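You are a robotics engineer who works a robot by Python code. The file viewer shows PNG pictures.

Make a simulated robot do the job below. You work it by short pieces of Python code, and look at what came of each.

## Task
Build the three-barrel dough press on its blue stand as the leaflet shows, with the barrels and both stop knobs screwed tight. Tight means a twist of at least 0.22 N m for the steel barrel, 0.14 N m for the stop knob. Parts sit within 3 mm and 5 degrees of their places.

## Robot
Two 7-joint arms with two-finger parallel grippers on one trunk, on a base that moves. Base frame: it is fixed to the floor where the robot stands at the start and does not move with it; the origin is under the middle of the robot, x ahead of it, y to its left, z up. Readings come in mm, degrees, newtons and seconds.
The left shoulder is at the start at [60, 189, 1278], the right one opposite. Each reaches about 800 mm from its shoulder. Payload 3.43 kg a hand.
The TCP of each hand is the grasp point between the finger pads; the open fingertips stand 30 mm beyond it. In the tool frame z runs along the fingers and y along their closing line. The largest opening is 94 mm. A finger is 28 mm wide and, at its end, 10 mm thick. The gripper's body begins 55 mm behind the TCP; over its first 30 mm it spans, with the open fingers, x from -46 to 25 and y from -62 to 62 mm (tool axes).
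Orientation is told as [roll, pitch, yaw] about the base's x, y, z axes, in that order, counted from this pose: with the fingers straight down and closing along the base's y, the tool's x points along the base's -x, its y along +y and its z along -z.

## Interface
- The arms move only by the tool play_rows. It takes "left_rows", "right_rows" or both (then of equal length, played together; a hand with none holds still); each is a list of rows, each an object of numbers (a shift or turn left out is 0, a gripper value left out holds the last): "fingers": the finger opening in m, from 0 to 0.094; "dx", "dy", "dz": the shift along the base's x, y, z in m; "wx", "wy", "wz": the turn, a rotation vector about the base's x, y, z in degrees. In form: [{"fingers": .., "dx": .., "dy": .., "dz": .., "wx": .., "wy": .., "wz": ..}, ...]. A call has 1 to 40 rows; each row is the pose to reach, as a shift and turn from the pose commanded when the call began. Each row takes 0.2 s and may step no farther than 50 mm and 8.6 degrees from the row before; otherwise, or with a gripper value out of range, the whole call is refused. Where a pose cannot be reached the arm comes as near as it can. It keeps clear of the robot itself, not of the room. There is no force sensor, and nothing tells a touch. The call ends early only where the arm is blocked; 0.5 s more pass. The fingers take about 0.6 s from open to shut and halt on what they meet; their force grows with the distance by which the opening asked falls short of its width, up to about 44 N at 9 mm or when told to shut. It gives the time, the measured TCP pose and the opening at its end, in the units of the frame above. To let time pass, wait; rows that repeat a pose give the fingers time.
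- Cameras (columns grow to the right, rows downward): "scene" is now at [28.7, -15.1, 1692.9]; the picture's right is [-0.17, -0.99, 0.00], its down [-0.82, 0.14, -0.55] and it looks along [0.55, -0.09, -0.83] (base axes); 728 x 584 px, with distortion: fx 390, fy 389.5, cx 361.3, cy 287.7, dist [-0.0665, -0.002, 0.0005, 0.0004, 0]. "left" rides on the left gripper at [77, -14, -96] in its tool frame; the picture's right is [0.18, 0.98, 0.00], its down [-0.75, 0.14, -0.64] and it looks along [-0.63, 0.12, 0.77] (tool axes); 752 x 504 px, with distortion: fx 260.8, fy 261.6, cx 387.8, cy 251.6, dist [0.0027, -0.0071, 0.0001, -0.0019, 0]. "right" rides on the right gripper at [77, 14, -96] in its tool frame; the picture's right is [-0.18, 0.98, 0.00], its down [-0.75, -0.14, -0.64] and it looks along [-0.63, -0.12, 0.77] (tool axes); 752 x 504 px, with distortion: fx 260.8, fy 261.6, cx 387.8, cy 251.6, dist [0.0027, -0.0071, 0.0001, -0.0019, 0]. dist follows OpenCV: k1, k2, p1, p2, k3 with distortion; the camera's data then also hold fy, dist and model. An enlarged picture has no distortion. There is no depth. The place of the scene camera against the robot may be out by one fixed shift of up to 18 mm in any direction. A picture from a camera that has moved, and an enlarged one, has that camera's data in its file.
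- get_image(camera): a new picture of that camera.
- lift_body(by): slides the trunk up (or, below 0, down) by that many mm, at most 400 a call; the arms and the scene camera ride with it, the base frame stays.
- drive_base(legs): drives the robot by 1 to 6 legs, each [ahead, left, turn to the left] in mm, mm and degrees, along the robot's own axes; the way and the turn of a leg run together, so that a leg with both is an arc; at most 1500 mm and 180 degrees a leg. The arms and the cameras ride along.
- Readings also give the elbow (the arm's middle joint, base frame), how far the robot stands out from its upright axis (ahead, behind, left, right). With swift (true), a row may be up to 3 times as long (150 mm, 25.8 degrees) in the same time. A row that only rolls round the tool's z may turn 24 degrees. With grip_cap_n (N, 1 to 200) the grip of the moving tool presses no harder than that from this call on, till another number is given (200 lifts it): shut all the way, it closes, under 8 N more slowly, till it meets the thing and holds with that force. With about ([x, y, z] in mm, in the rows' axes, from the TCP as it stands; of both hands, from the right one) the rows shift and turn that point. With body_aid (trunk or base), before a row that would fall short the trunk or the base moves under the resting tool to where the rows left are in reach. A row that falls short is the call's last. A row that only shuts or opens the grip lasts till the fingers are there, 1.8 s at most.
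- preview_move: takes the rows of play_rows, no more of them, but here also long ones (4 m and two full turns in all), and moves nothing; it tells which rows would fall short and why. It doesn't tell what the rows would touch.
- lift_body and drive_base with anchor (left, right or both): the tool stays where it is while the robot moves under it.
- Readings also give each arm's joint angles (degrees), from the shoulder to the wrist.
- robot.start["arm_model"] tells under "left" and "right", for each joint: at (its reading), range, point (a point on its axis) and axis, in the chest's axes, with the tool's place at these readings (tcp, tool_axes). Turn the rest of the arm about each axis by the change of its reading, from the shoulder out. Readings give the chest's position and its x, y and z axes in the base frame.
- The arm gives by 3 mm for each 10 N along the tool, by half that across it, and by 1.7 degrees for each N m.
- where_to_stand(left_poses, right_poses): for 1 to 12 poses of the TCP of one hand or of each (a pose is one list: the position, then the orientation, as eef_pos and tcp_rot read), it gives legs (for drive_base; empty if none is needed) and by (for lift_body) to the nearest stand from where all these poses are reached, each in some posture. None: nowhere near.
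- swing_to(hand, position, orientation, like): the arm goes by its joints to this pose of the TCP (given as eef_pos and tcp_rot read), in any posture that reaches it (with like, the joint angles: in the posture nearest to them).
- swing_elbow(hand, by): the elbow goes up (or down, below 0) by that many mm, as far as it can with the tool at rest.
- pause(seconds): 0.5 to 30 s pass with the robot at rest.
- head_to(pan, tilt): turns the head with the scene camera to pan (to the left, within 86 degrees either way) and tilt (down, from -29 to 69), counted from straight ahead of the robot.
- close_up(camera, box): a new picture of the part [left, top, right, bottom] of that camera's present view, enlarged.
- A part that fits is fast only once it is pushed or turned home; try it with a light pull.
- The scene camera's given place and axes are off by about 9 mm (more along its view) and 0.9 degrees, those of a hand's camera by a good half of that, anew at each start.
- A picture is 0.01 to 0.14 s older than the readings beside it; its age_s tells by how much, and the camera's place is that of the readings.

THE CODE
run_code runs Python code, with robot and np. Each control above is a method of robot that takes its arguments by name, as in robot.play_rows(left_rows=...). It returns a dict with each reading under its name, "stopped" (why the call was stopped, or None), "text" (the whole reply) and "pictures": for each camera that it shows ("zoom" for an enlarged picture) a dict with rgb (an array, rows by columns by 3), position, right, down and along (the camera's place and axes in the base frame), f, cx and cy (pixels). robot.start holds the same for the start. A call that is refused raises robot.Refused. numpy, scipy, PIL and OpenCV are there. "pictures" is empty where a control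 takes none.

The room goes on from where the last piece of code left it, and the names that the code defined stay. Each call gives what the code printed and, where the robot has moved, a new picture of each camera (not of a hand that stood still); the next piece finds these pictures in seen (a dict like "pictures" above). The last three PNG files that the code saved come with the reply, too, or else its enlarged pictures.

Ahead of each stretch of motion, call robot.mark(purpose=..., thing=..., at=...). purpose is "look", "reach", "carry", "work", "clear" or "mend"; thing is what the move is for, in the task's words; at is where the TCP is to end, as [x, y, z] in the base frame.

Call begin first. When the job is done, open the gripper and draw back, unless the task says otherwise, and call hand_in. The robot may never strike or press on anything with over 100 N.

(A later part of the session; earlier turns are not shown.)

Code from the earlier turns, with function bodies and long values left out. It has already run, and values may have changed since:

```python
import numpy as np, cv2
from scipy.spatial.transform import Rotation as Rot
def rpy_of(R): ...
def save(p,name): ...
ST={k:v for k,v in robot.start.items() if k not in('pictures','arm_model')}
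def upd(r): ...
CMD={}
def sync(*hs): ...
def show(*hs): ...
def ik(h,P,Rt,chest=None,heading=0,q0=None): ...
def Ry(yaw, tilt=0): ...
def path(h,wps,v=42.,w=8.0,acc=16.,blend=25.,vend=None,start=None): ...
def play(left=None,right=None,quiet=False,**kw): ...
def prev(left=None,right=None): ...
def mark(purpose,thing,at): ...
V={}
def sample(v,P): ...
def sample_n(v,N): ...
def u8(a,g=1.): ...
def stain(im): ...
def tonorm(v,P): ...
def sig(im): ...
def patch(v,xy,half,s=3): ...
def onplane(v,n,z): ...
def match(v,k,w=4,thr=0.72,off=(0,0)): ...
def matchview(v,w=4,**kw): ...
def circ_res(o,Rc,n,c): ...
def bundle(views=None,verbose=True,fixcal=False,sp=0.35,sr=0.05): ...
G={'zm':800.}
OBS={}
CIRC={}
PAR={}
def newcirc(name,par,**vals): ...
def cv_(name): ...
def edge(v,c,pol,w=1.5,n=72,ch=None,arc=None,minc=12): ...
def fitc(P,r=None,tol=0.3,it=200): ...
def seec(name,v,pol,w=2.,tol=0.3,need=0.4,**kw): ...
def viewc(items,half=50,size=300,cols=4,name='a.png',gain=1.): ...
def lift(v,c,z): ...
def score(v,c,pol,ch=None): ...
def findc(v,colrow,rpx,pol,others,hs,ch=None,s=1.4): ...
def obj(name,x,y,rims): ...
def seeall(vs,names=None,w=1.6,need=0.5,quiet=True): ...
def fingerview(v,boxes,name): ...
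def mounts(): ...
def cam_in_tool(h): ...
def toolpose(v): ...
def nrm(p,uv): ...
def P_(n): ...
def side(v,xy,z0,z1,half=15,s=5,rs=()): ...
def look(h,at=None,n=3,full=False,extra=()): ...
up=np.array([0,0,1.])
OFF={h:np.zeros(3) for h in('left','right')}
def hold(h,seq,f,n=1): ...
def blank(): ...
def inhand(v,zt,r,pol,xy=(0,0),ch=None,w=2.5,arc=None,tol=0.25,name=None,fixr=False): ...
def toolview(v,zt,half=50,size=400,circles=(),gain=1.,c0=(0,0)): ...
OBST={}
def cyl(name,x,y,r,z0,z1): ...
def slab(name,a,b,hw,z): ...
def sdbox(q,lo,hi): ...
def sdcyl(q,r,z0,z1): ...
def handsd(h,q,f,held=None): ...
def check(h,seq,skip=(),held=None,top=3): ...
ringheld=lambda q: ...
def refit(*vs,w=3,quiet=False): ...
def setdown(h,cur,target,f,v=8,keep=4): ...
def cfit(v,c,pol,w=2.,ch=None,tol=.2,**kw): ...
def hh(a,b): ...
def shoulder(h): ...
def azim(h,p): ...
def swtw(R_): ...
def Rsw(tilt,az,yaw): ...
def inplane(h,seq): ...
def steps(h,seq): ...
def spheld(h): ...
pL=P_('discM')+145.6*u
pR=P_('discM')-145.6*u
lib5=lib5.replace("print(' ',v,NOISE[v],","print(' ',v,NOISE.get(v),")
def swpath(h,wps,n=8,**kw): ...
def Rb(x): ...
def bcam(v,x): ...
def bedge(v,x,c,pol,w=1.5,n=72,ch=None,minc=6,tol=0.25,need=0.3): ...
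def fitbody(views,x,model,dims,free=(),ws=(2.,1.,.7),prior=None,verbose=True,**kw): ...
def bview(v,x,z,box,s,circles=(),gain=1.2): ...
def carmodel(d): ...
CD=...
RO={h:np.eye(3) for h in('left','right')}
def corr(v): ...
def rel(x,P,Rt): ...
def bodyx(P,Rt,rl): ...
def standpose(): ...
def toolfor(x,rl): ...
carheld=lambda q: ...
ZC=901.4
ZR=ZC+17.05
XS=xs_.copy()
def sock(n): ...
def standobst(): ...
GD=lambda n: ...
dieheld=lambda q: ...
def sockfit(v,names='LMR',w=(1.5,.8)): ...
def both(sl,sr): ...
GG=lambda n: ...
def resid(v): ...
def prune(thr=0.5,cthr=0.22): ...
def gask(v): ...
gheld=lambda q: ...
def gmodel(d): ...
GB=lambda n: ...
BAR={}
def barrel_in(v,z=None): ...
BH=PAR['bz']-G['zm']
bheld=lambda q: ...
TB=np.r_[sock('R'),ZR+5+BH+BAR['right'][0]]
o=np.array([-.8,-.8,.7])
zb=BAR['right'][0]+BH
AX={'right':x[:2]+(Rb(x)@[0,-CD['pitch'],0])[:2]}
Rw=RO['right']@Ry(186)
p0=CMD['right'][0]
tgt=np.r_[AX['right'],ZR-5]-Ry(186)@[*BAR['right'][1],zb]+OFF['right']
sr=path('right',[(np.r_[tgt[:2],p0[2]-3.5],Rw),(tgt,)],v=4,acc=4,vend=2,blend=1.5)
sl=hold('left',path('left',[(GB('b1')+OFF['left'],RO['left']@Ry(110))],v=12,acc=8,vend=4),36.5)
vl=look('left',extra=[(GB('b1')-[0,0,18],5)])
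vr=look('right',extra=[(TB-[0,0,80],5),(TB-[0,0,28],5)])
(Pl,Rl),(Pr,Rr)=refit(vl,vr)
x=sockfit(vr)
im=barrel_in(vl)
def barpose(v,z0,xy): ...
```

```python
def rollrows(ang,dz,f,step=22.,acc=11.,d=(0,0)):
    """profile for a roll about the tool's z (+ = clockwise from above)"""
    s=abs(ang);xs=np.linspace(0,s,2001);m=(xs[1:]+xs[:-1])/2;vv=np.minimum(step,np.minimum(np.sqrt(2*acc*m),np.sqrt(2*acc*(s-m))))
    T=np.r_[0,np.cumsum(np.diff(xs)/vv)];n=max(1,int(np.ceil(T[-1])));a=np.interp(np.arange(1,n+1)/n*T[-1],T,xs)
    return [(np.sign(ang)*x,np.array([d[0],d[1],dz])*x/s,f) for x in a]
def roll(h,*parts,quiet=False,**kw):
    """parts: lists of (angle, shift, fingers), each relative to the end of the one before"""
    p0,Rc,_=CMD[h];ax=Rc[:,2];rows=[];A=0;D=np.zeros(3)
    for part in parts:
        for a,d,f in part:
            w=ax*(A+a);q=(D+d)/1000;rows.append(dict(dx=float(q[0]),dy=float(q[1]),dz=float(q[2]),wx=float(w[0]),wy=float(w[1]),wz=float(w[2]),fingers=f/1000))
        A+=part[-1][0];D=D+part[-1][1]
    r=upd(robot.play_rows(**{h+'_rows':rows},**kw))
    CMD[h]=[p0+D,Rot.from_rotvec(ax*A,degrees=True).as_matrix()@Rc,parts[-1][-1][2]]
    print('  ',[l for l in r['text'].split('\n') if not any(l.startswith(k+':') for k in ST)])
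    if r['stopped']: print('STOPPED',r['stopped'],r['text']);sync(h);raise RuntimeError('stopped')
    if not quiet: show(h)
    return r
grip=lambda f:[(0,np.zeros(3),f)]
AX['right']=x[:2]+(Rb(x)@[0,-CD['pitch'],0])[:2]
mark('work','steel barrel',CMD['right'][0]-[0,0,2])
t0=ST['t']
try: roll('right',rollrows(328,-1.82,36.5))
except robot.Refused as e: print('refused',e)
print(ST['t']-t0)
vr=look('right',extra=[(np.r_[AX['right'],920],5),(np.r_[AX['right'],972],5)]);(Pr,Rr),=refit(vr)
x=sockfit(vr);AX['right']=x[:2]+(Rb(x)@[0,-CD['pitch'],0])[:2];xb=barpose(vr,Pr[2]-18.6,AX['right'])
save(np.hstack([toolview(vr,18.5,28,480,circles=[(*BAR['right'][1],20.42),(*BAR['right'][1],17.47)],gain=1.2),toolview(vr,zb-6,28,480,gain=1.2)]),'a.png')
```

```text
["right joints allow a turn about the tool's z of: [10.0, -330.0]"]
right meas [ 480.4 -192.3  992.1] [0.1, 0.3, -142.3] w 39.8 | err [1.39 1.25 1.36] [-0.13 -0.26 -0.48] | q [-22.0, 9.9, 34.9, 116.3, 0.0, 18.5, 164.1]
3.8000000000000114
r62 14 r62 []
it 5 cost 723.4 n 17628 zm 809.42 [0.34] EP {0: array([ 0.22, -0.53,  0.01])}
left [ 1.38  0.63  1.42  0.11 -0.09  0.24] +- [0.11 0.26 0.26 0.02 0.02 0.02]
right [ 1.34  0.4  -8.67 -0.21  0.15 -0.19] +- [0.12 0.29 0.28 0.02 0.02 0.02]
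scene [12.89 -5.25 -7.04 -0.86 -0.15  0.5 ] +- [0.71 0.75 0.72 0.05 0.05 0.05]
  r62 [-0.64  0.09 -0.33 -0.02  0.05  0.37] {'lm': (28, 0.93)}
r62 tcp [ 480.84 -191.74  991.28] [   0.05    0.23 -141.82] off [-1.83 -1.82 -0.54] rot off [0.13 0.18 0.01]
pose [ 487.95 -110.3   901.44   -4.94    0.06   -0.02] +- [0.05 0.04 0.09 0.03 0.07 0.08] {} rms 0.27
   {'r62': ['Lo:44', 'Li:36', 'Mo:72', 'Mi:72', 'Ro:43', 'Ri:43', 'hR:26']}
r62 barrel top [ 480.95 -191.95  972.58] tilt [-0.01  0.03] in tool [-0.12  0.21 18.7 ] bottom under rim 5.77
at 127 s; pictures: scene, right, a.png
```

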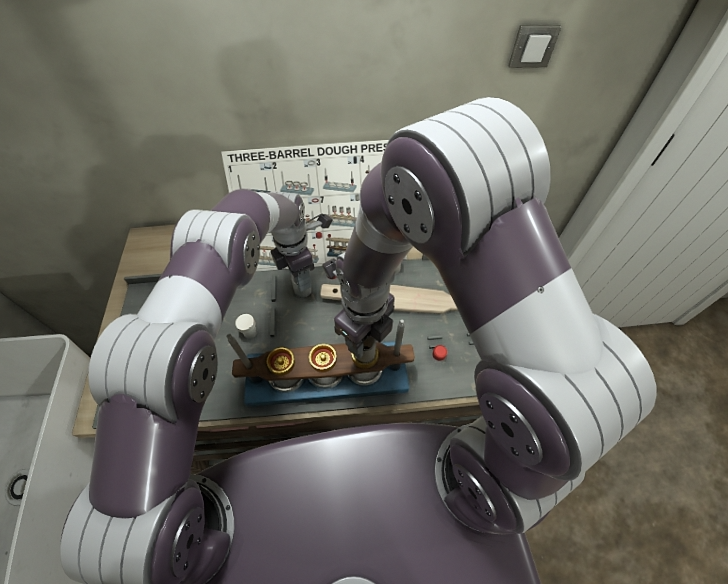

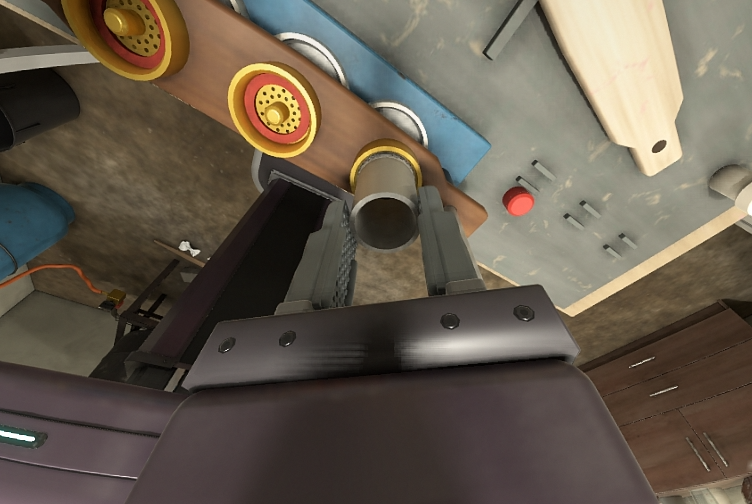

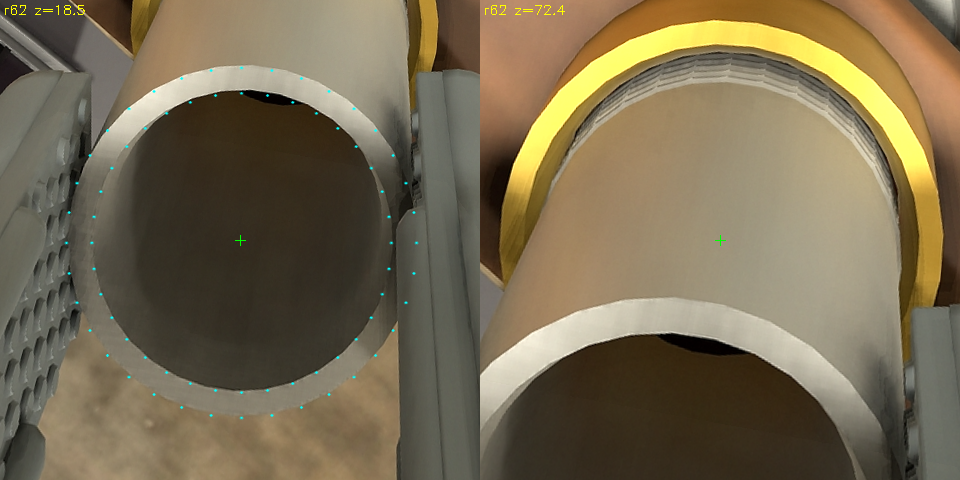

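```python
lib5=lib5.replace("s=np.array([sp]*3+[sr]*3)*(2 if cam=='scene' else 1)","s=np.array([sp]*3+[sr,sr,sr if cam=='scene' else 0.2])*(2 if cam=='scene' else 1)");open('lib5.py','w').write(lib5);exec(lib5)
prune();bundle(verbose=['r59','r61',vr])
for v in('r59','r61',vr):
    P,Rt=toolpose(v);x=sockfit(v);print(v,P,rpy_of(Rt),V[v][0]['st']['right_tcp_rot'],x[:2]+(Rb(x)@[0,-CD['pitch'],0])[:2])
print(CMD['right'][0],rpy_of(CMD['right'][1]))
vs=look('scene',extra=[(np.r_[pL,1036],6),(np.r_[pR,1036],6)]);matchview(vs,w=3);prune();bundle(verbose=[vs])
viewc([(vs,np.r_[P_('tL'),PAR['tipz'],3],'',12),(vs,np.r_[P_('tR'),PAR['tipz'],3],'',12)],cols=2,size=300)
```

```text
drop s20 b3i;drop s30 36;drop s30 37;drop r62 24;drop r62 26;it 2 cost 590.3 n 17582 zm 809.48 [0.34] EP {0: array([ 0.26, -0.4 ,  0.05])}
left [ 1.38  0.66  1.34  0.11 -0.09  0.25] +- [0.11 0.27 0.27 0.02 0.03 0.03]
right [ 1.37  0.47 -8.72 -0.21  0.13 -0.16] +- [0.12 0.29 0.28 0.03 0.03 0.03]
scene [12.65 -5.37 -7.15 -0.87 -0.13  0.49] +- [0.72 0.76 0.72 0.05 0.05 0.05]
  r59 [-1.01  0.79  0.34  0.05  0.02  0.04] {'lm': (24, 0.26)}
  r61 [-1.12  0.43  0.06 -0.03  0.02  0.09] {'lm': (22, 0.3)}
  r62 [-0.87  0.02 -0.25 -0.01  0.04  0.5 ] {'lm': (24, 0.36)}
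pose [ 486.94 -109.96  901.37   -4.77   -0.      0.01] +- [0.04 0.04 0.08 0.02 0.04 0.05] {} rms 0.27
   {'r59': ['Lo:61', 'Li:58', 'Mo:72', 'Mi:72', 'Ro:47', 'Ri:41', 'hL:22', 'hR:42']}
r59 [ 480.75 -189.99 1001.94] [   0.22   -0.06 -174.17] [0.1, 0.0, -174.2] [ 480.14 -191.53]
pose [ 486.81 -110.42  901.49   -4.77    0.01   -0.  ] +- [0.04 0.04 0.08 0.02 0.04 0.05] {} rms 0.29
   {'r61': ['Lo:60', 'Li:59', 'Mo:72', 'Mi:72', 'Ro:43', 'Ri:39', 'hL:32', 'hR:36']}
r61 [ 480.05 -191.96  993.14] [  -0.19    0.19 -173.75] [-0.3, 0.2, -173.8] [ 480.   -191.99]
pose [ 487.54 -110.33  901.61   -4.85    0.07   -0.02] +- [0.05 0.04 0.1  0.03 0.07 0.08] {} rms 0.28
   {'r62': ['Lo:44', 'Li:36', 'Mo:72', 'Mi:72', 'Ro:43', 'Ri:43', 'hR:26']}
r62 [ 480.61 -191.81  991.36] [   0.05    0.24 -141.69] [0.1, 0.3, -142.3] [ 480.62 -191.89]
[ 479.01 -193.55  990.74] [  -0.16    0.17 -141.82]
drop s20 37;it 2 cost 588.3 n 17610 zm 809.49 [0.34] EP {0: array([ 0.26, -0.41,  0.05])}
left [ 1.37  0.67  1.34  0.11 -0.09  0.25] +- [0.11 0.27 0.27 0.02 0.03 0.03]
right [ 1.37  0.47 -8.72 -0.21  0.13 -0.16] +- [0.12 0.29 0.28 0.03 0.03 0.03]
scene [12.62 -5.31 -7.09 -0.86 -0.13  0.49] +- [0.7  0.74 0.7  0.05 0.05 0.05]
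  s63 [-0.1   0.05 -0.38 -0.01 -0.01  0.03] {'lm': (24, 0.41)}
at 127 s; pictures: a.png
```

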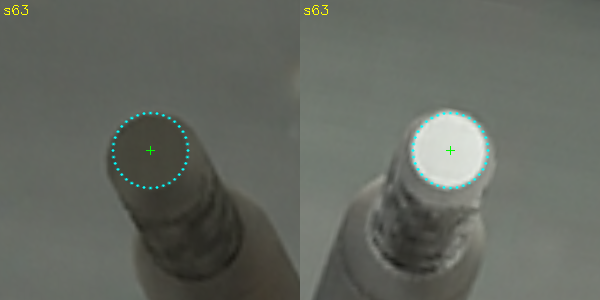

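```python
def state(h,y,zt,tag=''):
    v=look(h,extra=[(np.r_[AX[h],920],5),(np.r_[AX[h],970],5)]);matchview(v,w=3);seeall([v]);bundle(verbose=False);prune();bundle(verbose=[v] if False else False)
    P,Rt=corr(v);x=sockfit(v);AX[h]=x[:2]+(Rb(x)@[0,y,0])[:2];xb=barpose(v,P[2]-zt,AX[h])
    print(tag,'yaw cmd/read/seen',round(rpy_of(CMD[h][1])[2],2),ST[h+'_tcp_rot'][2],round(rpy_of(Rt)[2],2),'n lm',len(OBS[v]),'top over carrier',round(xb[2]-x[2],2))
    return v,xb,x
mark('work','steel barrel',CMD['right'][0]-[0,0,1])
roll('right',grip(47.),rollrows(-328,1.0,47.,step=23.5,acc=14),grip(36.5),rollrows(328,-1.82,36.5))
vr,xb,x=state('right',-CD['pitch'],17.5)
save(np.hstack([toolview(vr,17.5,28,480,circles=[(0,0,20.42),(0,0,17.47)],gain=1.2),toolview(vr,zb-8,28,480,gain=1.2)]),'a.png')
```

```text
["right joints allow a turn about the tool's z of: [10.0, -330.0]"]
right meas [ 481.3 -192.6  988. ] [0.2, 0.1, -142.4] w 40.3 | err [ 2.29  0.95 -1.92] [-0.33 -0.16 -0.58] | q [-22.1, 10.4, 36.1, 115.5, -0.3, 17.7, 164.5]
r64 []
drop s25 37;r64 tcp [ 480.1  -191.04  988.91] [   0.1     0.12 -142.3 ] off [-1.08 -2.52  1.01] rot off [0.23 0.12 0.49]
pose [ 488.26 -109.47  901.17   -5.54    0.01   -0.01] +- [0.05 0.04 0.09 0.03 0.04 0.06] {} rms 0.27
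   {'r64': ['Lo:44', 'Li:38', 'Mo:72', 'Mi:72', 'Ro:42', 'Ri:43', 'hR:24']}
r64 barrel top [ 480.42 -191.    970.41] tilt [-0.03  0.06] in tool [ 0.24  0.13 18.5 ] bottom under rim 7.94
 yaw cmd/read/seen -141.82 -142.4 -142.3 n lm 1 top over carrier 69.24
at 135 s; pictures: scene, a.png
```

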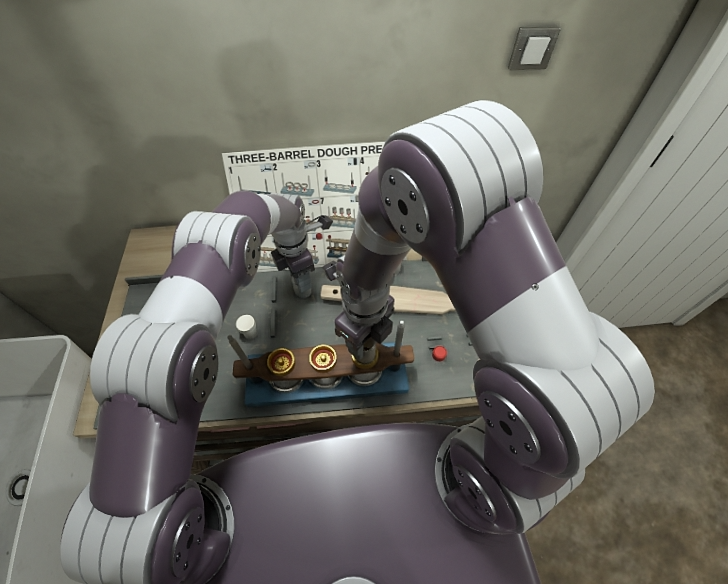

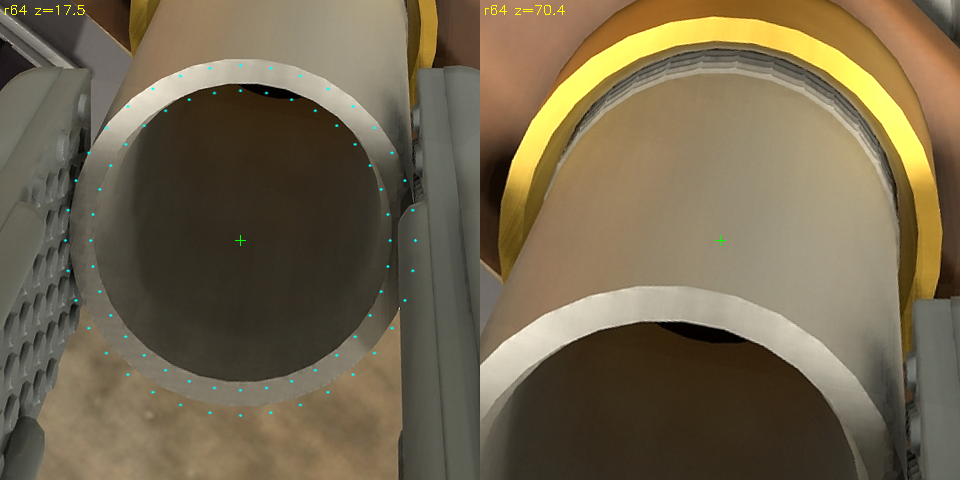

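```python
def solve(v,w0=5):
    matchview(v,w=w0);bundle(verbose=False);matchview(v,w=2.5);seeall([v]);bundle(verbose=False);prune();bundle(verbose=False)
def state(h,y,zt,tag=''):
    v=look(h,extra=[(np.r_[AX[h],920],5),(np.r_[AX[h],970],5)]);solve(v)
    P,Rt=corr(v);x=sockfit(v);AX[h]=x[:2]+(Rb(x)@[0,y,0])[:2];xb=barpose(v,P[2]-zt,AX[h])
    print(tag,'yaw cmd/read/seen',round(rpy_of(CMD[h][1])[2],2),ST[h+'_tcp_rot'][2],round(rpy_of(Rt)[2],2),'n lm',len(OBS[v]),'top over carrier',round(xb[2]-x[2],2))
    return v,xb,x
solve(vr);corr(vr);sockfit(vr)
mark('work','steel barrel',CMD['right'][0]-[0,0,1])
roll('right',grip(47.),rollrows(-328,0.8,47.,step=23.5,acc=14),grip(36.5),rollrows(328,-1.82,36.5))
vr,xb,x=state('right',-CD['pitch'],17.5)
save(np.hstack([toolview(vr,17.5,28,480,circles=[(0,0,20.42),(0,0,17.47)],gain=1.2),toolview(vr,zb-10,28,480,gain=1.2)]),'a.png')
```

```text
r64 []
r64 tcp [ 480.12 -192.03  989.15] [   0.1     0.11 -141.64] off [-1.1  -1.53  0.77] rot off [ 0.25  0.11 -0.17]
pose [ 487.31 -110.44  901.38   -4.86    0.     -0.01] +- [0.05 0.03 0.08 0.03 0.04 0.06] {} rms 0.23
   {'r64': ['Lo:44', 'Li:38', 'Mo:72', 'Mi:72', 'Ro:42', 'Ri:43', 'hR:24']}
   ["right joints allow a turn about the tool's z of: [10.0, -330.0]"]
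right meas [ 480.3 -192.   987.4] [0.0, 0.1, -141.8] w 40.6 | err [ 1.29  1.55 -1.5 ] [-0.17 -0.04  0.02] | q [-22.0, 10.7, 36.0, 115.4, 0.0, 17.7, 163.7]
r65 []
r65 tcp [ 479.83 -192.37  987.9 ] [   0.04    0.09 -141.53] off [-0.82 -1.18  1.  ] rot off [ 0.2   0.06 -0.29]
pose [ 487.21 -110.63  901.33   -4.83   -0.     -0.01] +- [0.05 0.03 0.08 0.03 0.04 0.05] {} rms 0.19
   {'r65': ['Lo:42', 'Li:36', 'Mo:72', 'Mi:72', 'Ro:42', 'Ri:42', 'hR:21']}
r65 barrel top [ 480.37 -192.21  968.79] tilt [-0.02  0.02] in tool [ 0.49  0.19 19.11] bottom under rim 9.56
 yaw cmd/read/seen -141.82 -141.8 -141.53 n lm 13 top over carrier 67.47
at 143 s; pictures: scene, a.png
```

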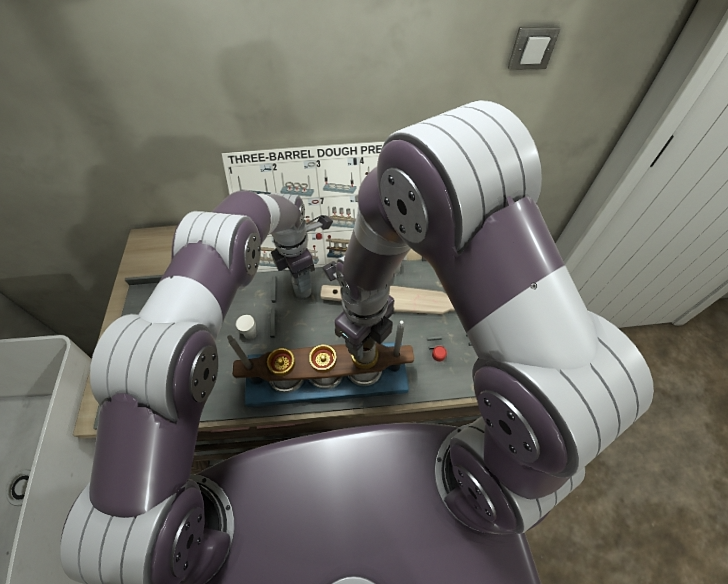

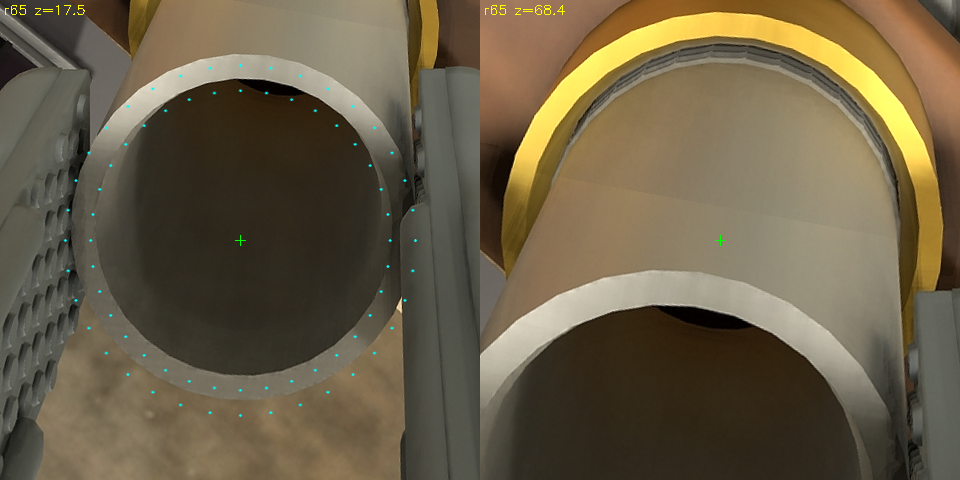

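```python
mark('work','steel barrel',CMD['right'][0])
roll('right',grip(47.),rollrows(-165,0.3,47.,step=23.5,acc=14),grip(30.),rollrows(165,-0.6,30.,step=12,acc=6),grip_cap_n=13)
vr,xb,x=state('right',-CD['pitch'],19)
save(np.hstack([toolview(vr,19,28,480,circles=[(0,0,20.42),(0,0,17.47)],gain=1.2),toolview(vr,zb-10,28,480,gain=1.2)]),'a.png')
```

```text
["right joints allow a turn about the tool's z of: [10.0, -330.0]"]
right meas [ 480.  -192.3  987.2] [-0.2, 0.1, -141.8] w 40.8 | err [ 0.99  1.25 -1.4 ] [-0.01  0.08  0.02] | q [-21.9, 10.3, 36.7, 115.1, 0.5, 17.8, 163.1]
r66 []
r66 tcp [ 479.67 -192.64  987.6 ] [  -0.11    0.12 -141.29] off [-0.65 -0.91  1.  ] rot off [ 0.07 -0.01 -0.53]
pose [ 487.71 -110.6   901.21   -5.09   -0.     -0.01] +- [0.05 0.04 0.09 0.03 0.04 0.05] {} rms 0.25
   {'r66': ['Lo:40', 'Li:34', 'Mo:72', 'Mi:72', 'Ro:43', 'Ri:42', 'hR:19']}
r66 barrel top [ 480.56 -192.13  968.13] tilt [-0.05  0.09] in tool [ 0.97  0.2  19.47] bottom under rim 10.22
 yaw cmd/read/seen -141.82 -141.8 -141.29 n lm 13 top over carrier 66.91
at 150 s; pictures: scene, a.png
```

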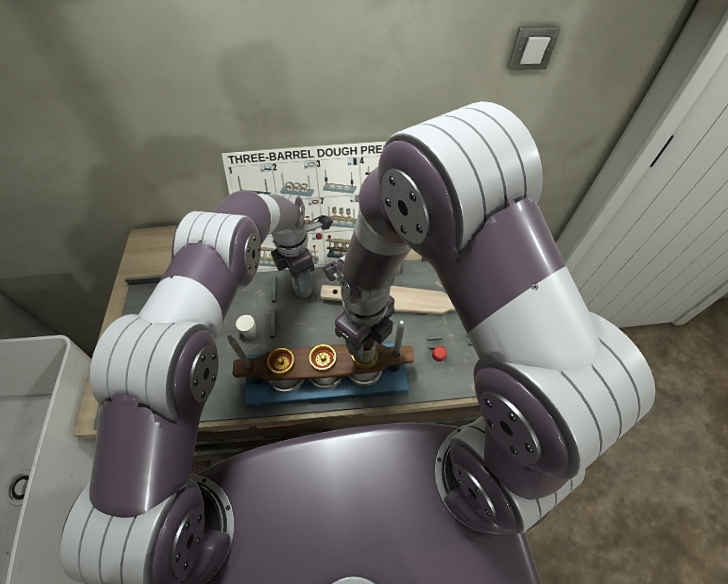

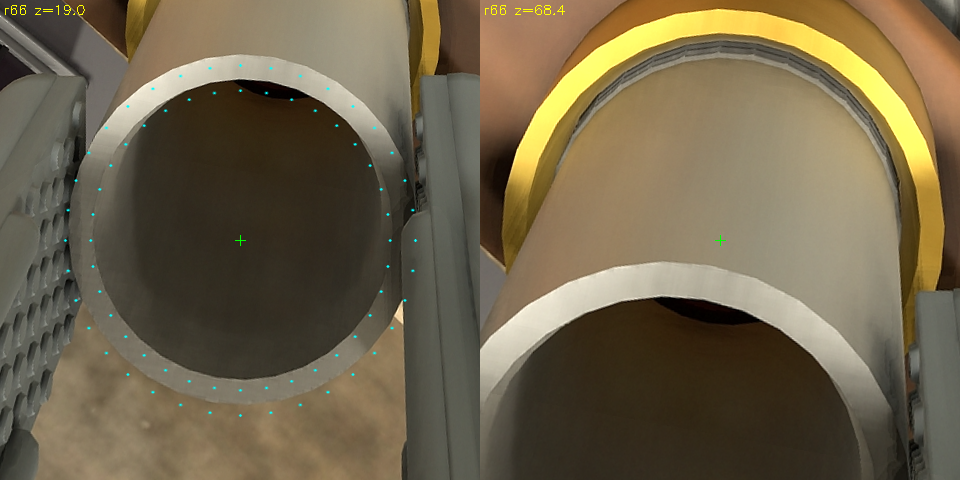

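```python
vprev=vr
mark('work','steel barrel',CMD['right'][0])
roll('right',grip(25.),[(a,np.zeros(3),25.) for a in(1.5,4,6,7)],grip_cap_n=24)
vr,xb,x=state('right',-CD['pitch'],19.4)
def rimstrip(v,xb,r0=15,r1=23,s=10):
    th=np.radians(np.arange(0,360,0.25));rr=np.arange(r0*s,r1*s)/s
    return sample(v,np.stack([xb[0]+np.outer(rr,np.cos(th)),xb[1]+np.outer(rr,np.sin(th)),np.full((len(rr),len(th)),xb[2])],-1))
def polyphase(v,xb,N=None):
    """turn of the rim's facets, against the room"""
    out=[]
    for r,pol in((17.47,1),(20.42,-1)):
        E=edge(v,np.r_[xb[:3],r],pol,0.5,n=720,minc=10);d=E[:,:2]-xb[:2];a=np.arctan2(d[:,1],d[:,0]);rr=np.hypot(*d.T)
        A0=np.c_[np.ones(len(a)),np.cos(a),np.sin(a),np.cos(2*a),np.sin(2*a)];e=rr-A0@np.linalg.lstsq(A0,rr,rcond=None)[0];k=np.abs(e)<0.25;a=a[k];e=e[k]
        sp_={n:(e*np.exp(1j*n*a)).mean()*2 for n in range(12,41)};n=N or max(sp_,key=lambda n:abs(sp_[n]));out.append((n,round(abs(sp_[n]),3),round(np.degrees(np.angle(sp_[n]))/n,2)))
    return out
for v in('r64','r65',vprev,vr):
    b=barpose(v,toolpose(v)[0][2]-19,toolpose(v)[0][:2]+[.4,.2]);print(polyphase(v,b))
blank()
```

```text
["right joints allow a turn about the tool's z of: [0.0, -340.0]"]
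right meas [ 480.3 -192.1  987. ] [-0.3, 0.1, -148.9] w 40.8 | err [ 1.29  1.45 -1.6 ] [ 0.08  0.11 -0.08] | q [-21.7, 10.5, 36.6, 114.9, 0.7, 17.9, 169.8]
r67 []
r67 tcp [ 480.27 -192.44  987.91] [  -0.26   -0.09 -148.06] off [-1.25 -1.11  0.7 ] rot off [ 0.06 -0.25 -0.76]
pose [ 487.79 -110.76  901.75   -5.1     0.11   -0.01] +- [0.04 0.04 0.08 0.03 0.06 0.05] {} rms 0.25
   {'r67': ['Lo:64', 'Li:59', 'Mo:72', 'Mi:72', 'Ro:44', 'Ri:42', 'hR:39']}
r67 barrel top [ 480.59 -192.42  968.58] tilt [-0.02  0.11] in tool [ 0.31  0.24 19.33] bottom under rim 9.77
 yaw cmd/read/seen -148.82 -148.9 -148.06 n lm 11 top over carrier 66.82
r64 barrel top [ 480.58 -191.97  970.76] tilt [-0.02 -0.02] in tool [ 0.25  0.27 18.3 ] bottom under rim 7.59
[(32, np.float64(0.035), np.float64(-1.13)), (32, np.float64(0.036), np.float64(-1.31))]
r65 barrel top [ 480.4  -192.19  968.76] tilt [-0.03  0.03] in tool [ 0.47  0.24 19.07] bottom under rim 9.59
[(32, np.float64(0.034), np.float64(-2.73)), (32, np.float64(0.038), np.float64(-3.07))]
r66 barrel top [ 480.43 -192.17  967.88] tilt [-0.1   0.24] in tool [ 0.84  0.18 19.67] bottom under rim 10.47
[(32, np.float64(0.034), np.float64(-5.0)), (32, np.float64(0.038), np.float64(-5.55))]
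r67 barrel top [ 480.68 -192.4   968.72] tilt [0.01 0.03] in tool [ 0.41  0.26 19.19] bottom under rim 9.63
[(32, np.float64(0.029), np.float64(-5.52)), (32, np.float64(0.035), np.float64(-5.39))]
at 151 s; pictures: scene, right, z.png
```

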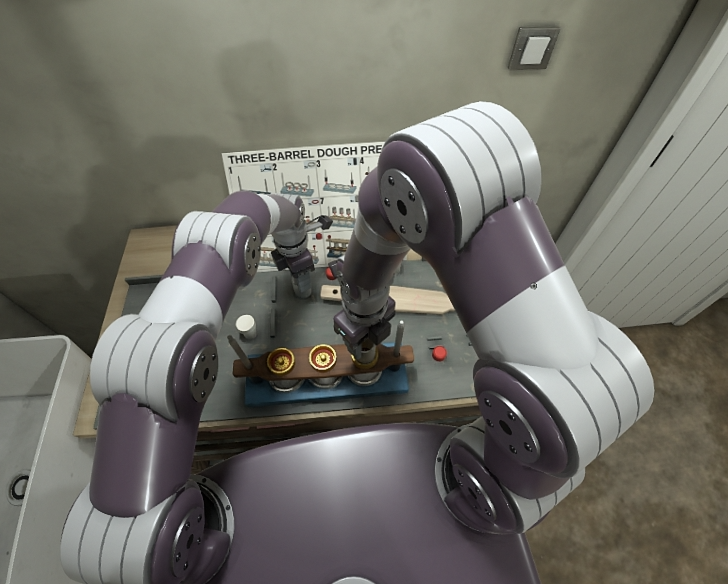

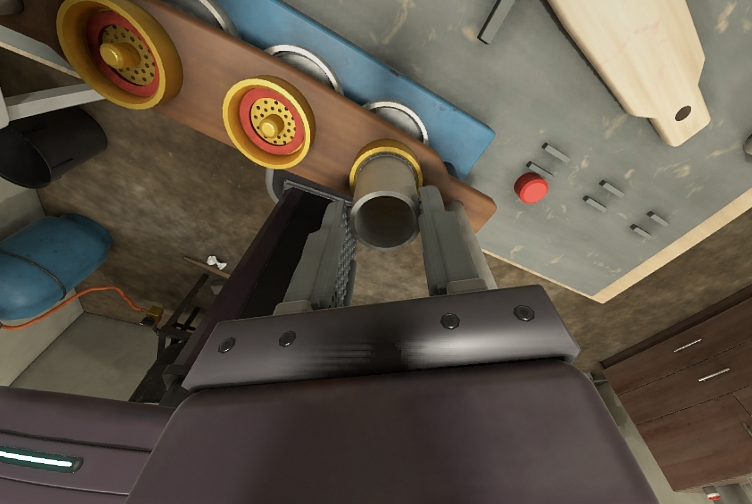

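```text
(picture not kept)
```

```python
def gap(v):
    h=V[v][0]['cam'];t,Rm=cam_in_tool(h);out=[]
    for s in(-1,1):
        w=V[v][0]['st'][h+'_width']/2+1;ys=s*(w+np.arange(-2,2,.02));zs=np.linspace(23,28,10)
        P=np.stack([np.full((10,len(ys)),14.),np.tile(ys,(10,1)),np.tile(zs[:,None],(1,len(ys)))],-1);q=(P-t)@Rm
        out.append(sample_n(v,q[...,:2]/q[...,2:]).mean(0))
    return out
ims=[]
for v in('r54','r59','r62','r64','r65','r66','r67'):
    h='right';t,Rm=cam_in_tool(h);Y,Z=np.meshgrid(np.arange(-28,28,.04),np.arange(32,24,-.08));q=(np.stack([np.full(Y.shape,14.),Y,Z],-1)-t)@Rm
    im=u8(sample_n(v,q[...,:2]/q[...,2:]),1.3)
    for y in(-21,-20,20,21): im[::4,int((y+28)/.04)]=(0,255,0)
    cv2.putText(im,v+' %.1f'%V[v][0]['st']['right_width'],(650,20),0,.6,(255,255,0),1);ims.append(im)
save(np.vstack(ims),'a.png')
```

```text
at 151 s; pictures: a.png
```

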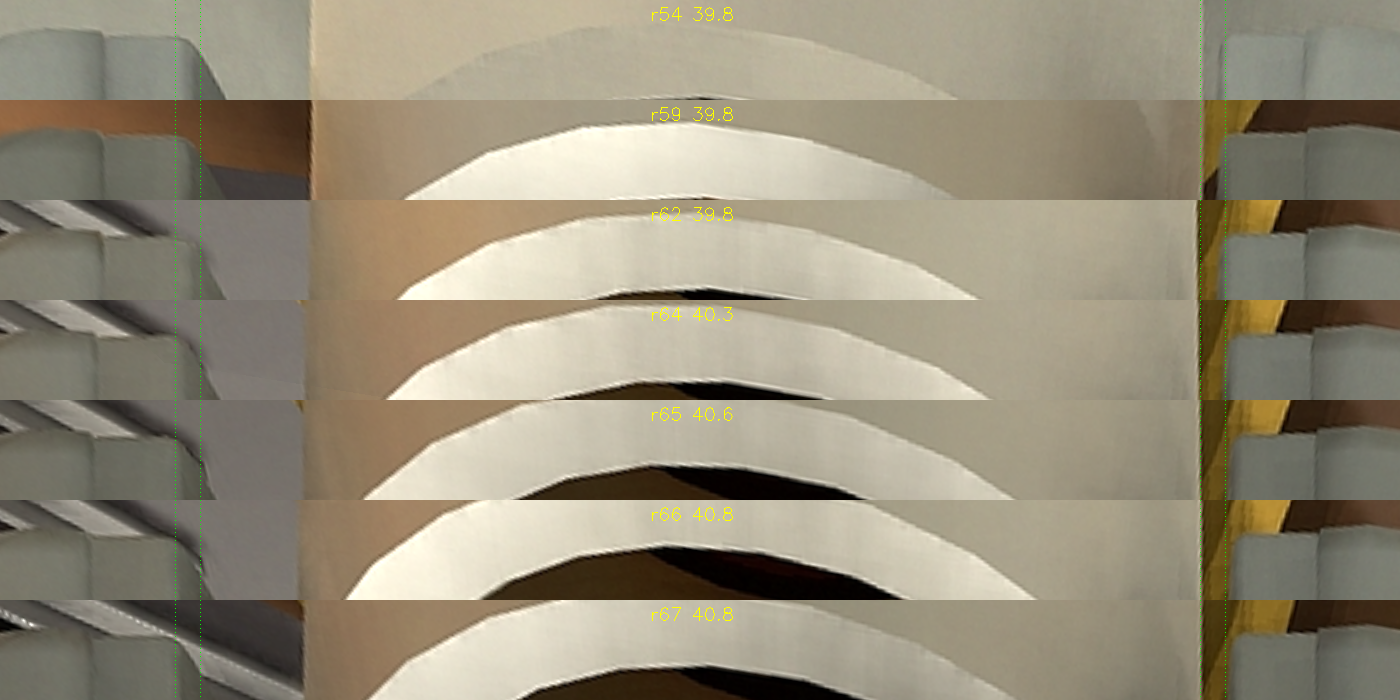

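```python
mark('work','steel barrel',CMD['right'][0])
roll('right',[(a,np.zeros(3),25.) for a in(0.0,0.5,1.0)],grip_cap_n=40)
vr,xb,x=state('right',-CD['pitch'],19.4)
print(polyphase(vr,xb));blank()
```

```text
["right joints allow a turn about the tool's z of: [0.0, -340.0]"]
right meas [ 480. -192.  987.] [0.0, 0.2, -149.3] w 40.2 | err [ 0.99  1.55 -1.6 ] [-0.13 -0.13  0.52] | q [-21.9, 10.3, 36.7, 115.1, 0.4, 17.7, 170.7]
r68 []
r68 tcp [ 479.82 -192.36  987.75] [  -0.16    0.13 -149.09] off [-0.81 -1.19  0.85] rot off [ 0.03 -0.01 -0.73]
pose [ 487.71 -110.58  901.56   -5.1     0.03   -0.01] +- [0.04 0.04 0.08 0.03 0.05 0.06] {} rms 0.22
   {'r68': ['Lo:64', 'Li:60', 'Mo:72', 'Mi:72', 'Ro:43', 'Ri:41', 'hR:42']}
r68 barrel top [ 480.48 -192.16  968.53] tilt [-0.    0.02] in tool [ 0.63  0.23 19.22] bottom under rim 9.83
 yaw cmd/read/seen -149.82 -149.3 -149.09 n lm 11 top over carrier 66.96
[(32, np.float64(0.024), np.float64(5.6)), (32, np.float64(0.042), np.float64(5.45))]
at 152 s; pictures: scene, z.png
```

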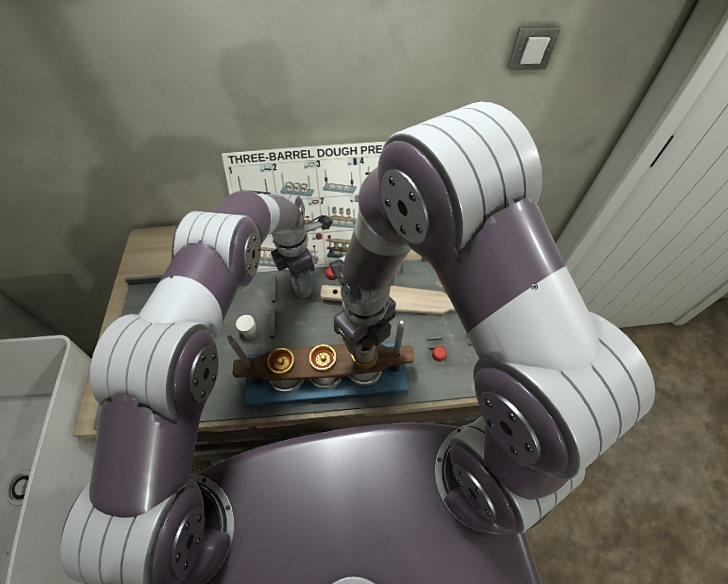

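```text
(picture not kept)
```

```python
mark('clear','steel barrel',CMD['right'][0])
roll('right',grip(48.),grip_cap_n=200)
vr,xb,x=state('right',-CD['pitch'],19.4)
print(polyphase(vr,xb));blank()
```

```text
["right joints allow a turn about the tool's z of: [0.0, -340.0]"]
right meas [ 479.5 -194.4  987.3] [-0.2, 0.1, -149.9] w 48.2 | err [ 0.49 -0.85 -1.3 ] [-0.01  0.05 -0.08] | q [-21.7, 10.4, 36.8, 115.1, 0.5, 17.5, 171.0]
r69 []
r69 tcp [ 479.79 -193.35  987.21] [  -0.25    0.04 -149.9 ] off [-0.77 -0.2   1.39] rot off [-0.   -0.13  0.08]
pose [ 487.87 -110.75  901.86   -5.11    0.05   -0.01] +- [0.04 0.04 0.09 0.03 0.06 0.05] {} rms 0.28
   {'r69': ['Lo:64', 'Li:61', 'Mo:72', 'Mi:72', 'Ro:46', 'Ri:42', 'hR:20']}
r69 barrel top [ 480.66 -192.36  968.75] tilt [-0.01  0.04] in tool [ 1.24 -0.34 18.47] bottom under rim 9.6
 yaw cmd/read/seen -149.82 -149.9 -149.9 n lm 11 top over carrier 66.88
[(32, np.float64(0.026), np.float64(5.44)), (32, np.float64(0.038), np.float64(-5.58))]
at 153 s; pictures: scene, right, z.png
```

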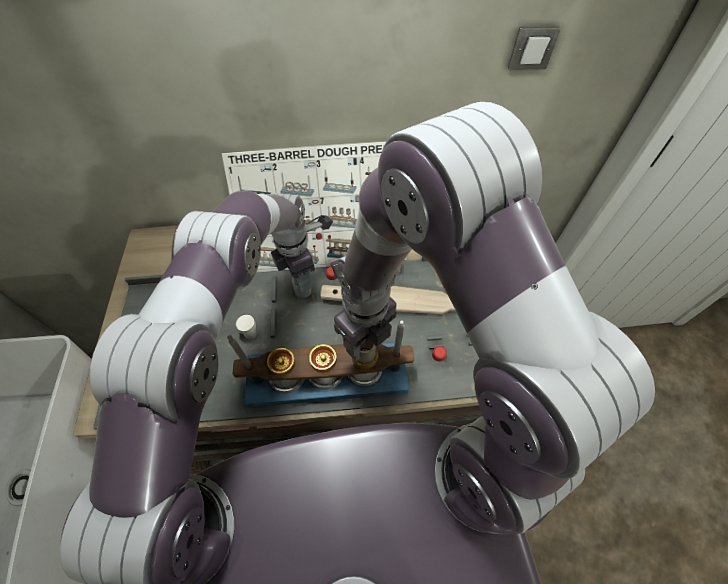

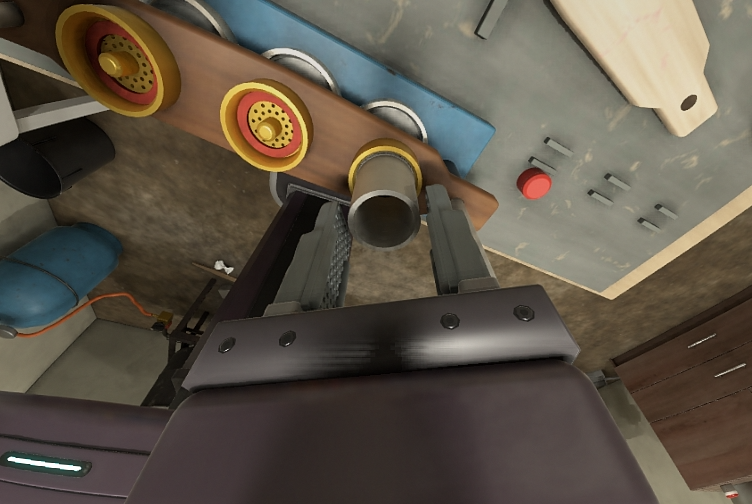

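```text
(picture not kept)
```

```python
XS[:2]=x[:2];XS[3]=x[3];standobst();OBST.pop('b1');cyl('BR',*sock('R'),20.5,ZC,968.4)
o=OFF['right']=np.array([-1.,-1.,1.2]);p0=CMD['right'][0]
sr=path('right',[(p0+[0,0,26],),([580,-290,1020]+o,Ry(-105),50),([670,-330,985]+o,Ry(-30)),(GB('b2')+[-5,0,55]+o,Ry(15)),(GB('b2')+[0,0,24]+o,Ry(20))],blend=16,vend=6,v=46,w=8.3)
zl=BAR['left'][0];TB=np.r_[sock('L'),ZR+5+BH+zl];o=np.array([-.6,.3,1.5]);p0=CMD['left'][0]
sl=path('left',[(p0+[0,0,45],),([670,-30,1005]+o,Ry(122)),([560,-25,1020]+o,Ry(138)),(TB+[10,-2,16]+o,Ry(145)),(TB+o,Ry(146))],blend=30,vend=5,v=20,w=8.2,acc=4)
check('left',sl,held=bheld,top=4);check('right',sr,top=5);hh(sl,sr);print(steps('right',sr));r=prev(left=sl,right=sr);blank()
```

```text
left 21 rows; clear: [((0.6, 'held', 20), 'dL'), ((2.5, 'held', 20), 'sockL'), ((18.0, 'body', 20), 'postL'), ((19.6, 'held', 20), 'car')]
right 27 rows; clear: [((3.4, 'tip', 0), 'BR'), ((8.6, 'body', 0), 'postR'), ((12.3, 'tip', 26), 'b2'), ((33.4, 'tip', 26), 'leaflet'), ((41.8, 'tip', 0), 'sockR')]
hands gap 85.8
(np.float64(25.1), np.float64(8.0))
27 rows: every row is in reach
at 153 s; pictures: scene, z.png
```

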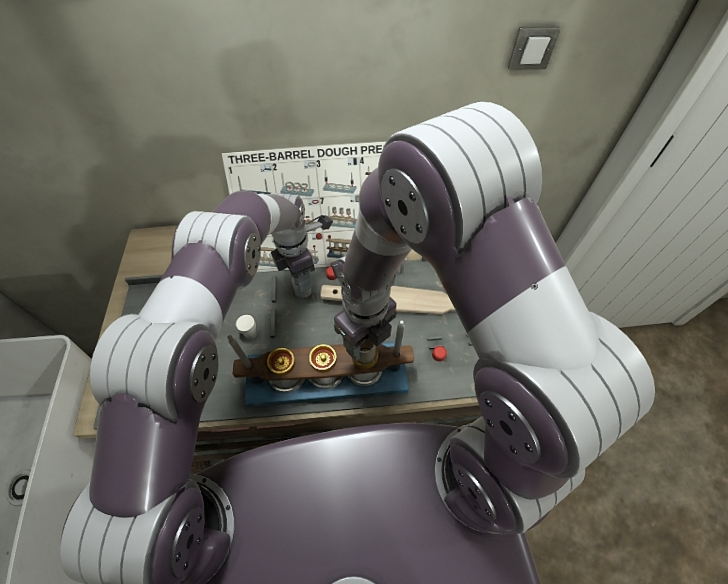

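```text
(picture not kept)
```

```python
mark('carry','steel barrel',TB)
play(left=sl,right=sr)
vl=look('left',extra=[(TB-[0,0,70],5),(TB-[0,0,18],5)]);vr=look('right');solve(vl);solve(vr);Pl,Rl=corr(vl);Pr,Rr=corr(vr)
x=sockfit(vl);AX['left']=x[:2]+(Rb(x)@[0,CD['pitch'],0])[:2];print('socket',AX['left'],x[2]+17.05,'b2',P_('b2'))
im=barrel_in(vl,zl);zbl=zl+BH
print('bottom',Pl+Rl@[*BAR['left'][1],zbl])
save(np.hstack([im,toolview(vl,zbl,28,480,circles=[(*BAR['left'][1],20.3)],gain=1.2)]),'a.png')
viewc([(vr,np.r_[cv_('b2o'),PAR['br']],'',27)],cols=1,size=400,name='c.png',gain=1.2)
```

```text
["left joints allow a turn about the tool's z of: [340.0, 0.0]", "right joints allow a turn about the tool's z of: [190.0, -150.0]"]
left meas [494.8 -28.3 999.7] [0.1, 0.0, 145.8] w 40.3 | err [ 0.24  0.62 -2.23] [-0.08  0.06 -0.2 ] | q [-21.0, 1.8, 47.1, 104.9, 0.2, 26.0, 166.7]
right meas [ 739.1 -310.2  912.1] [0.0, 0.2, 20.2] w 49.4 | err [ 1.61  0.77 -0.47] [-0.07  0.19  0.2 ] | q [1.1, 61.5, 15.0, 56.5, -0.2, 47.1, -21.2]
l70 ['p1', 'p2']
drop l70 p2;r71 ['b2i']
l70 tcp [ 494.9   -28.8  1000.49] [  0.13   0.05 145.86] off [-0.34 -0.11  1.44] rot off [ 0.13 -0.03  0.14]
r71 tcp [ 738.65 -309.72  911.08] [ 0.    0.21 19.92] off [-1.16 -1.25  1.49] rot off [ 0.07 -0.2   0.08]
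pose [ 487.63 -110.49  901.53   -5.03   -0.01   -0.03] +- [0.04 0.03 0.08 0.02 0.04 0.09] {} rms 0.22
   {'l70': ['Lo:45', 'Li:40', 'Mo:71', 'Mi:72', 'Ro:48', 'Ri:42', 'hL:42', 'hR:25']}
socket [494.82 -28.95] 918.5803964893354 b2 [ 738.49 -309.92]
l70 z 17.08 (array([-0.27,  0.16, 17.44]), 62) (array([-0.26,  0.14, 20.38]), 48)
bottom [494.54 -28.96 923.51]
at 158 s; pictures: scene, right, left, a.png, c.png
```

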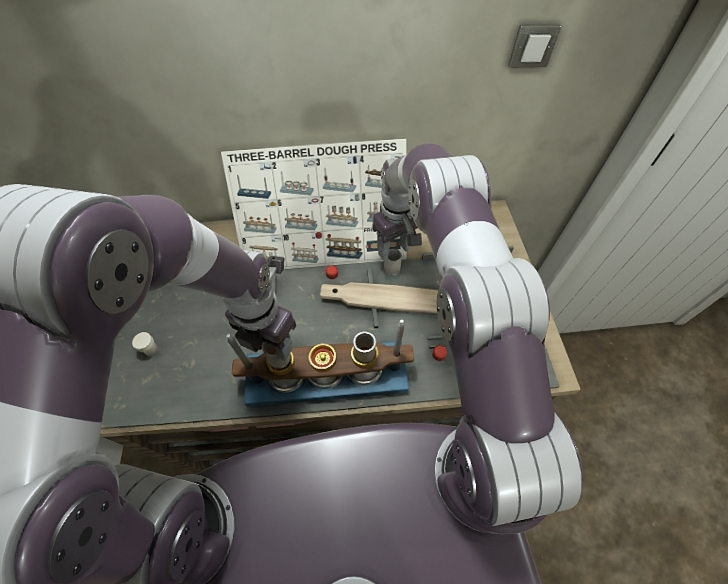

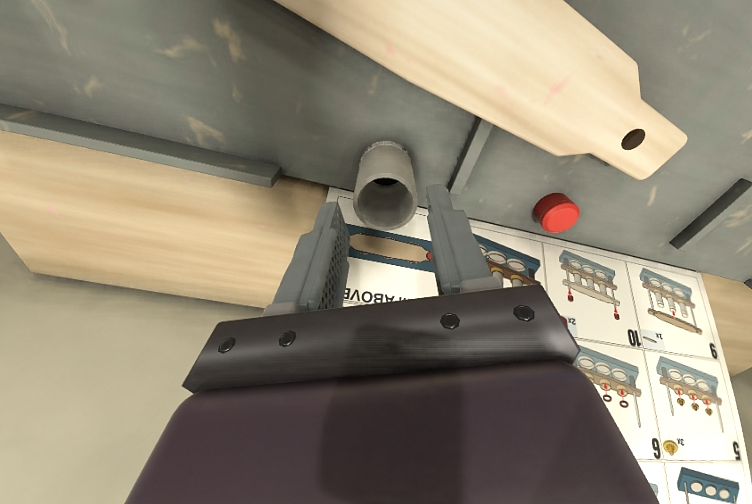

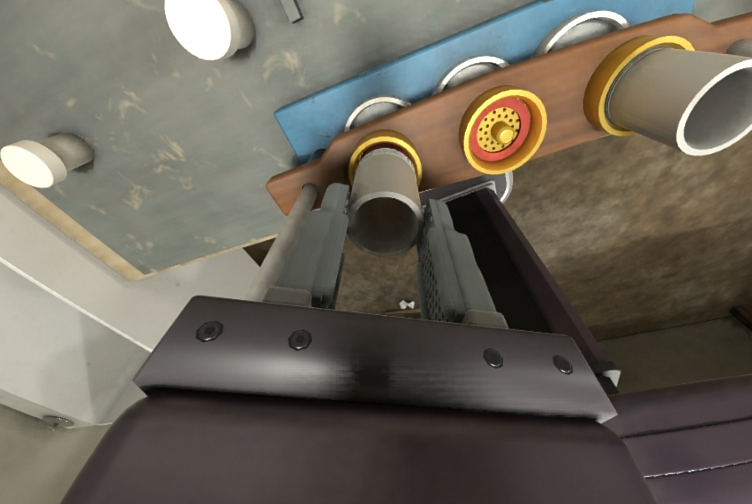

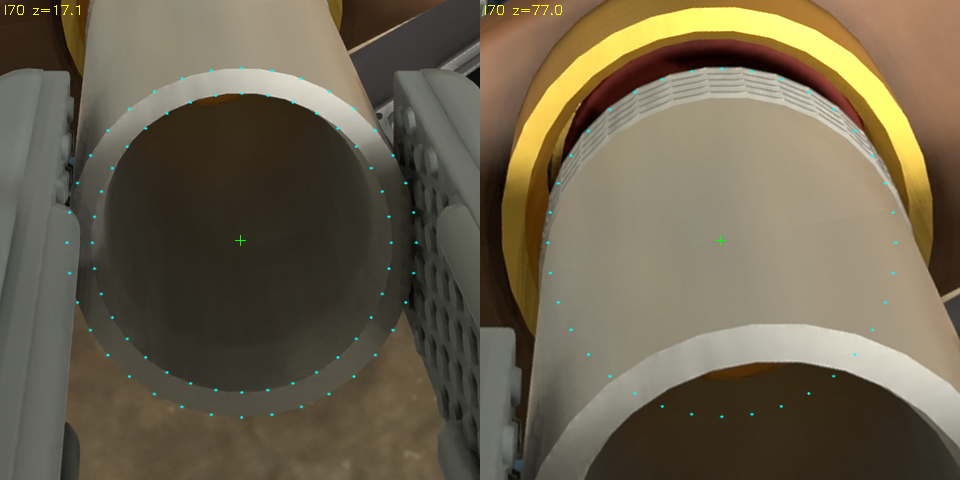

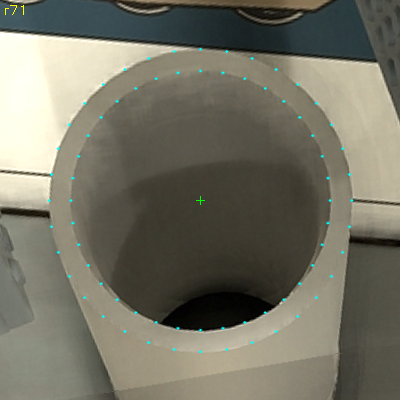

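```python
Rw=RO['left']@Ry(146);p0=CMD['left'][0];tgt=np.r_[AX['left']+[-.2,.1],x[2]+17.05-5.2]-Ry(146)@[*BAR['left'][1],zbl]+OFF['left']
sl=path('left',[(np.r_[tgt[:2],p0[2]-3.5],Rw),(tgt,)],v=4,acc=4,vend=2,blend=1.5)
sr=hold('right',path('right',[(GB('b2')-4*up+OFF['right'],RO['right']@Ry(20))],v=12,acc=8,vend=4),36.)
mark('carry','steel barrel',tgt)
play(**both(sl,sr))
CIRC['b2o']['gone']=CIRC['b2i']['gone']=True
vr=look('right',extra=[(GB('b2')-[0,0,18],5)]);solve(vr);corr(vr);im=barrel_in(vr)
vl,xb,x=state('left',CD['pitch'],zl)
if 72<xb[2]-x[2]<73.8:
    mark('work','steel barrel',tgt-[0,0,2])
    roll('left',rollrows(332,-1.84,36.5))
    vl,xb,x=state('left',CD['pitch'],zl)
save(np.hstack([im,toolview(vl,zl,28,480,circles=[(0,0,20.42),(0,0,17.47)],gain=1.2),toolview(vl,zbl-8,28,480,gain=1.2)]),'a.png')
```

```text
["left joints allow a turn about the tool's z of: [340.0, 0.0]", "right joints allow a turn about the tool's z of: [190.0, -150.0]"]
left meas [495.4 -27.3 991.1] [0.1, 0.0, 145.8] w 40.2 | err [ 0.81  1.69 -0.71] [-0.22  0.09 -0.34] | q [-21.0, 2.9, 47.9, 104.4, 0.2, 24.5, 166.8]
right meas [ 739.3 -310.9  883.9] [-0.2, -0.1, 20.1] w 40.2 | err [ 1.97  0.27 -0.91] [-0.22  0.04  0.02] | q [1.1, 65.2, 15.4, 54.4, -0.3, 44.8, -21.0]
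r72 []
r72 tcp [ 738.43 -309.87  883.03] [-0.22 -0.12 20.05] off [-1.1  -1.3   1.78] rot off [ 0.23 -0.01  0.03]
r72 z 13.71 (array([ 0.28,  0.24, 17.53]), 58) (array([ 0.31,  0.22, 20.45]), 37)
l73 ['p1', 'p2']
l73 tcp [494.39 -28.82 991.59] [  0.1    0.02 145.85] off [ 0.2  -0.16  0.21] rot off [ 0.23 -0.07  0.29]
pose [ 487.13 -110.49  901.54   -4.83   -0.01   -0.02] +- [0.04 0.03 0.08 0.02 0.04 0.07] {} rms 0.23
   {'l73': ['Lo:43', 'Li:40', 'Mo:71', 'Mi:72', 'Ro:48', 'Ri:42', 'hL:39', 'hR:22']}
l73 barrel top [494.08 -28.88 974.5 ] tilt [0.04 0.03] in tool [-0.23  0.19 17.09] bottom under rim 3.85
 yaw cmd/read/seen 146.14 145.8 145.85 n lm 12 top over carrier 72.96
   ["left joints allow a turn about the tool's z of: [0.0, -330.0]"]
left meas [495.2 -28.3 990.8] [-0.1, 0.0, 174.2] w 40.2 | err [0.61 0.69 0.83] [-0.03  0.02  0.06] | q [-21.1, 5.1, 45.2, 106.1, -0.3, 23.5, -164.2]
l74 []
l74 tcp [494.44 -28.91 989.62] [ -0.13  -0.06 174.21] off [ 0.15 -0.08  0.34] rot off [ 0.   -0.08 -0.07]
pose [ 487.1  -110.56  901.43   -4.89   -0.     -0.03] +- [0.05 0.04 0.07 0.02 0.04 0.09] {} rms 0.22
   {'l74': ['Lo:47', 'Li:39', 'Mo:72', 'Mi:68', 'Ro:49', 'Ri:44', 'hL:40', 'hR:19']}
l74 barrel top [494.16 -29.02 972.5 ] tilt [0.02 0.1 ] in tool [-0.25  0.18 17.12] bottom under rim 5.85
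 yaw cmd/read/seen 174.14 174.2 174.21 n lm 11 top over carrier 71.07
at 164 s; pictures: scene, right, left, a.png
```

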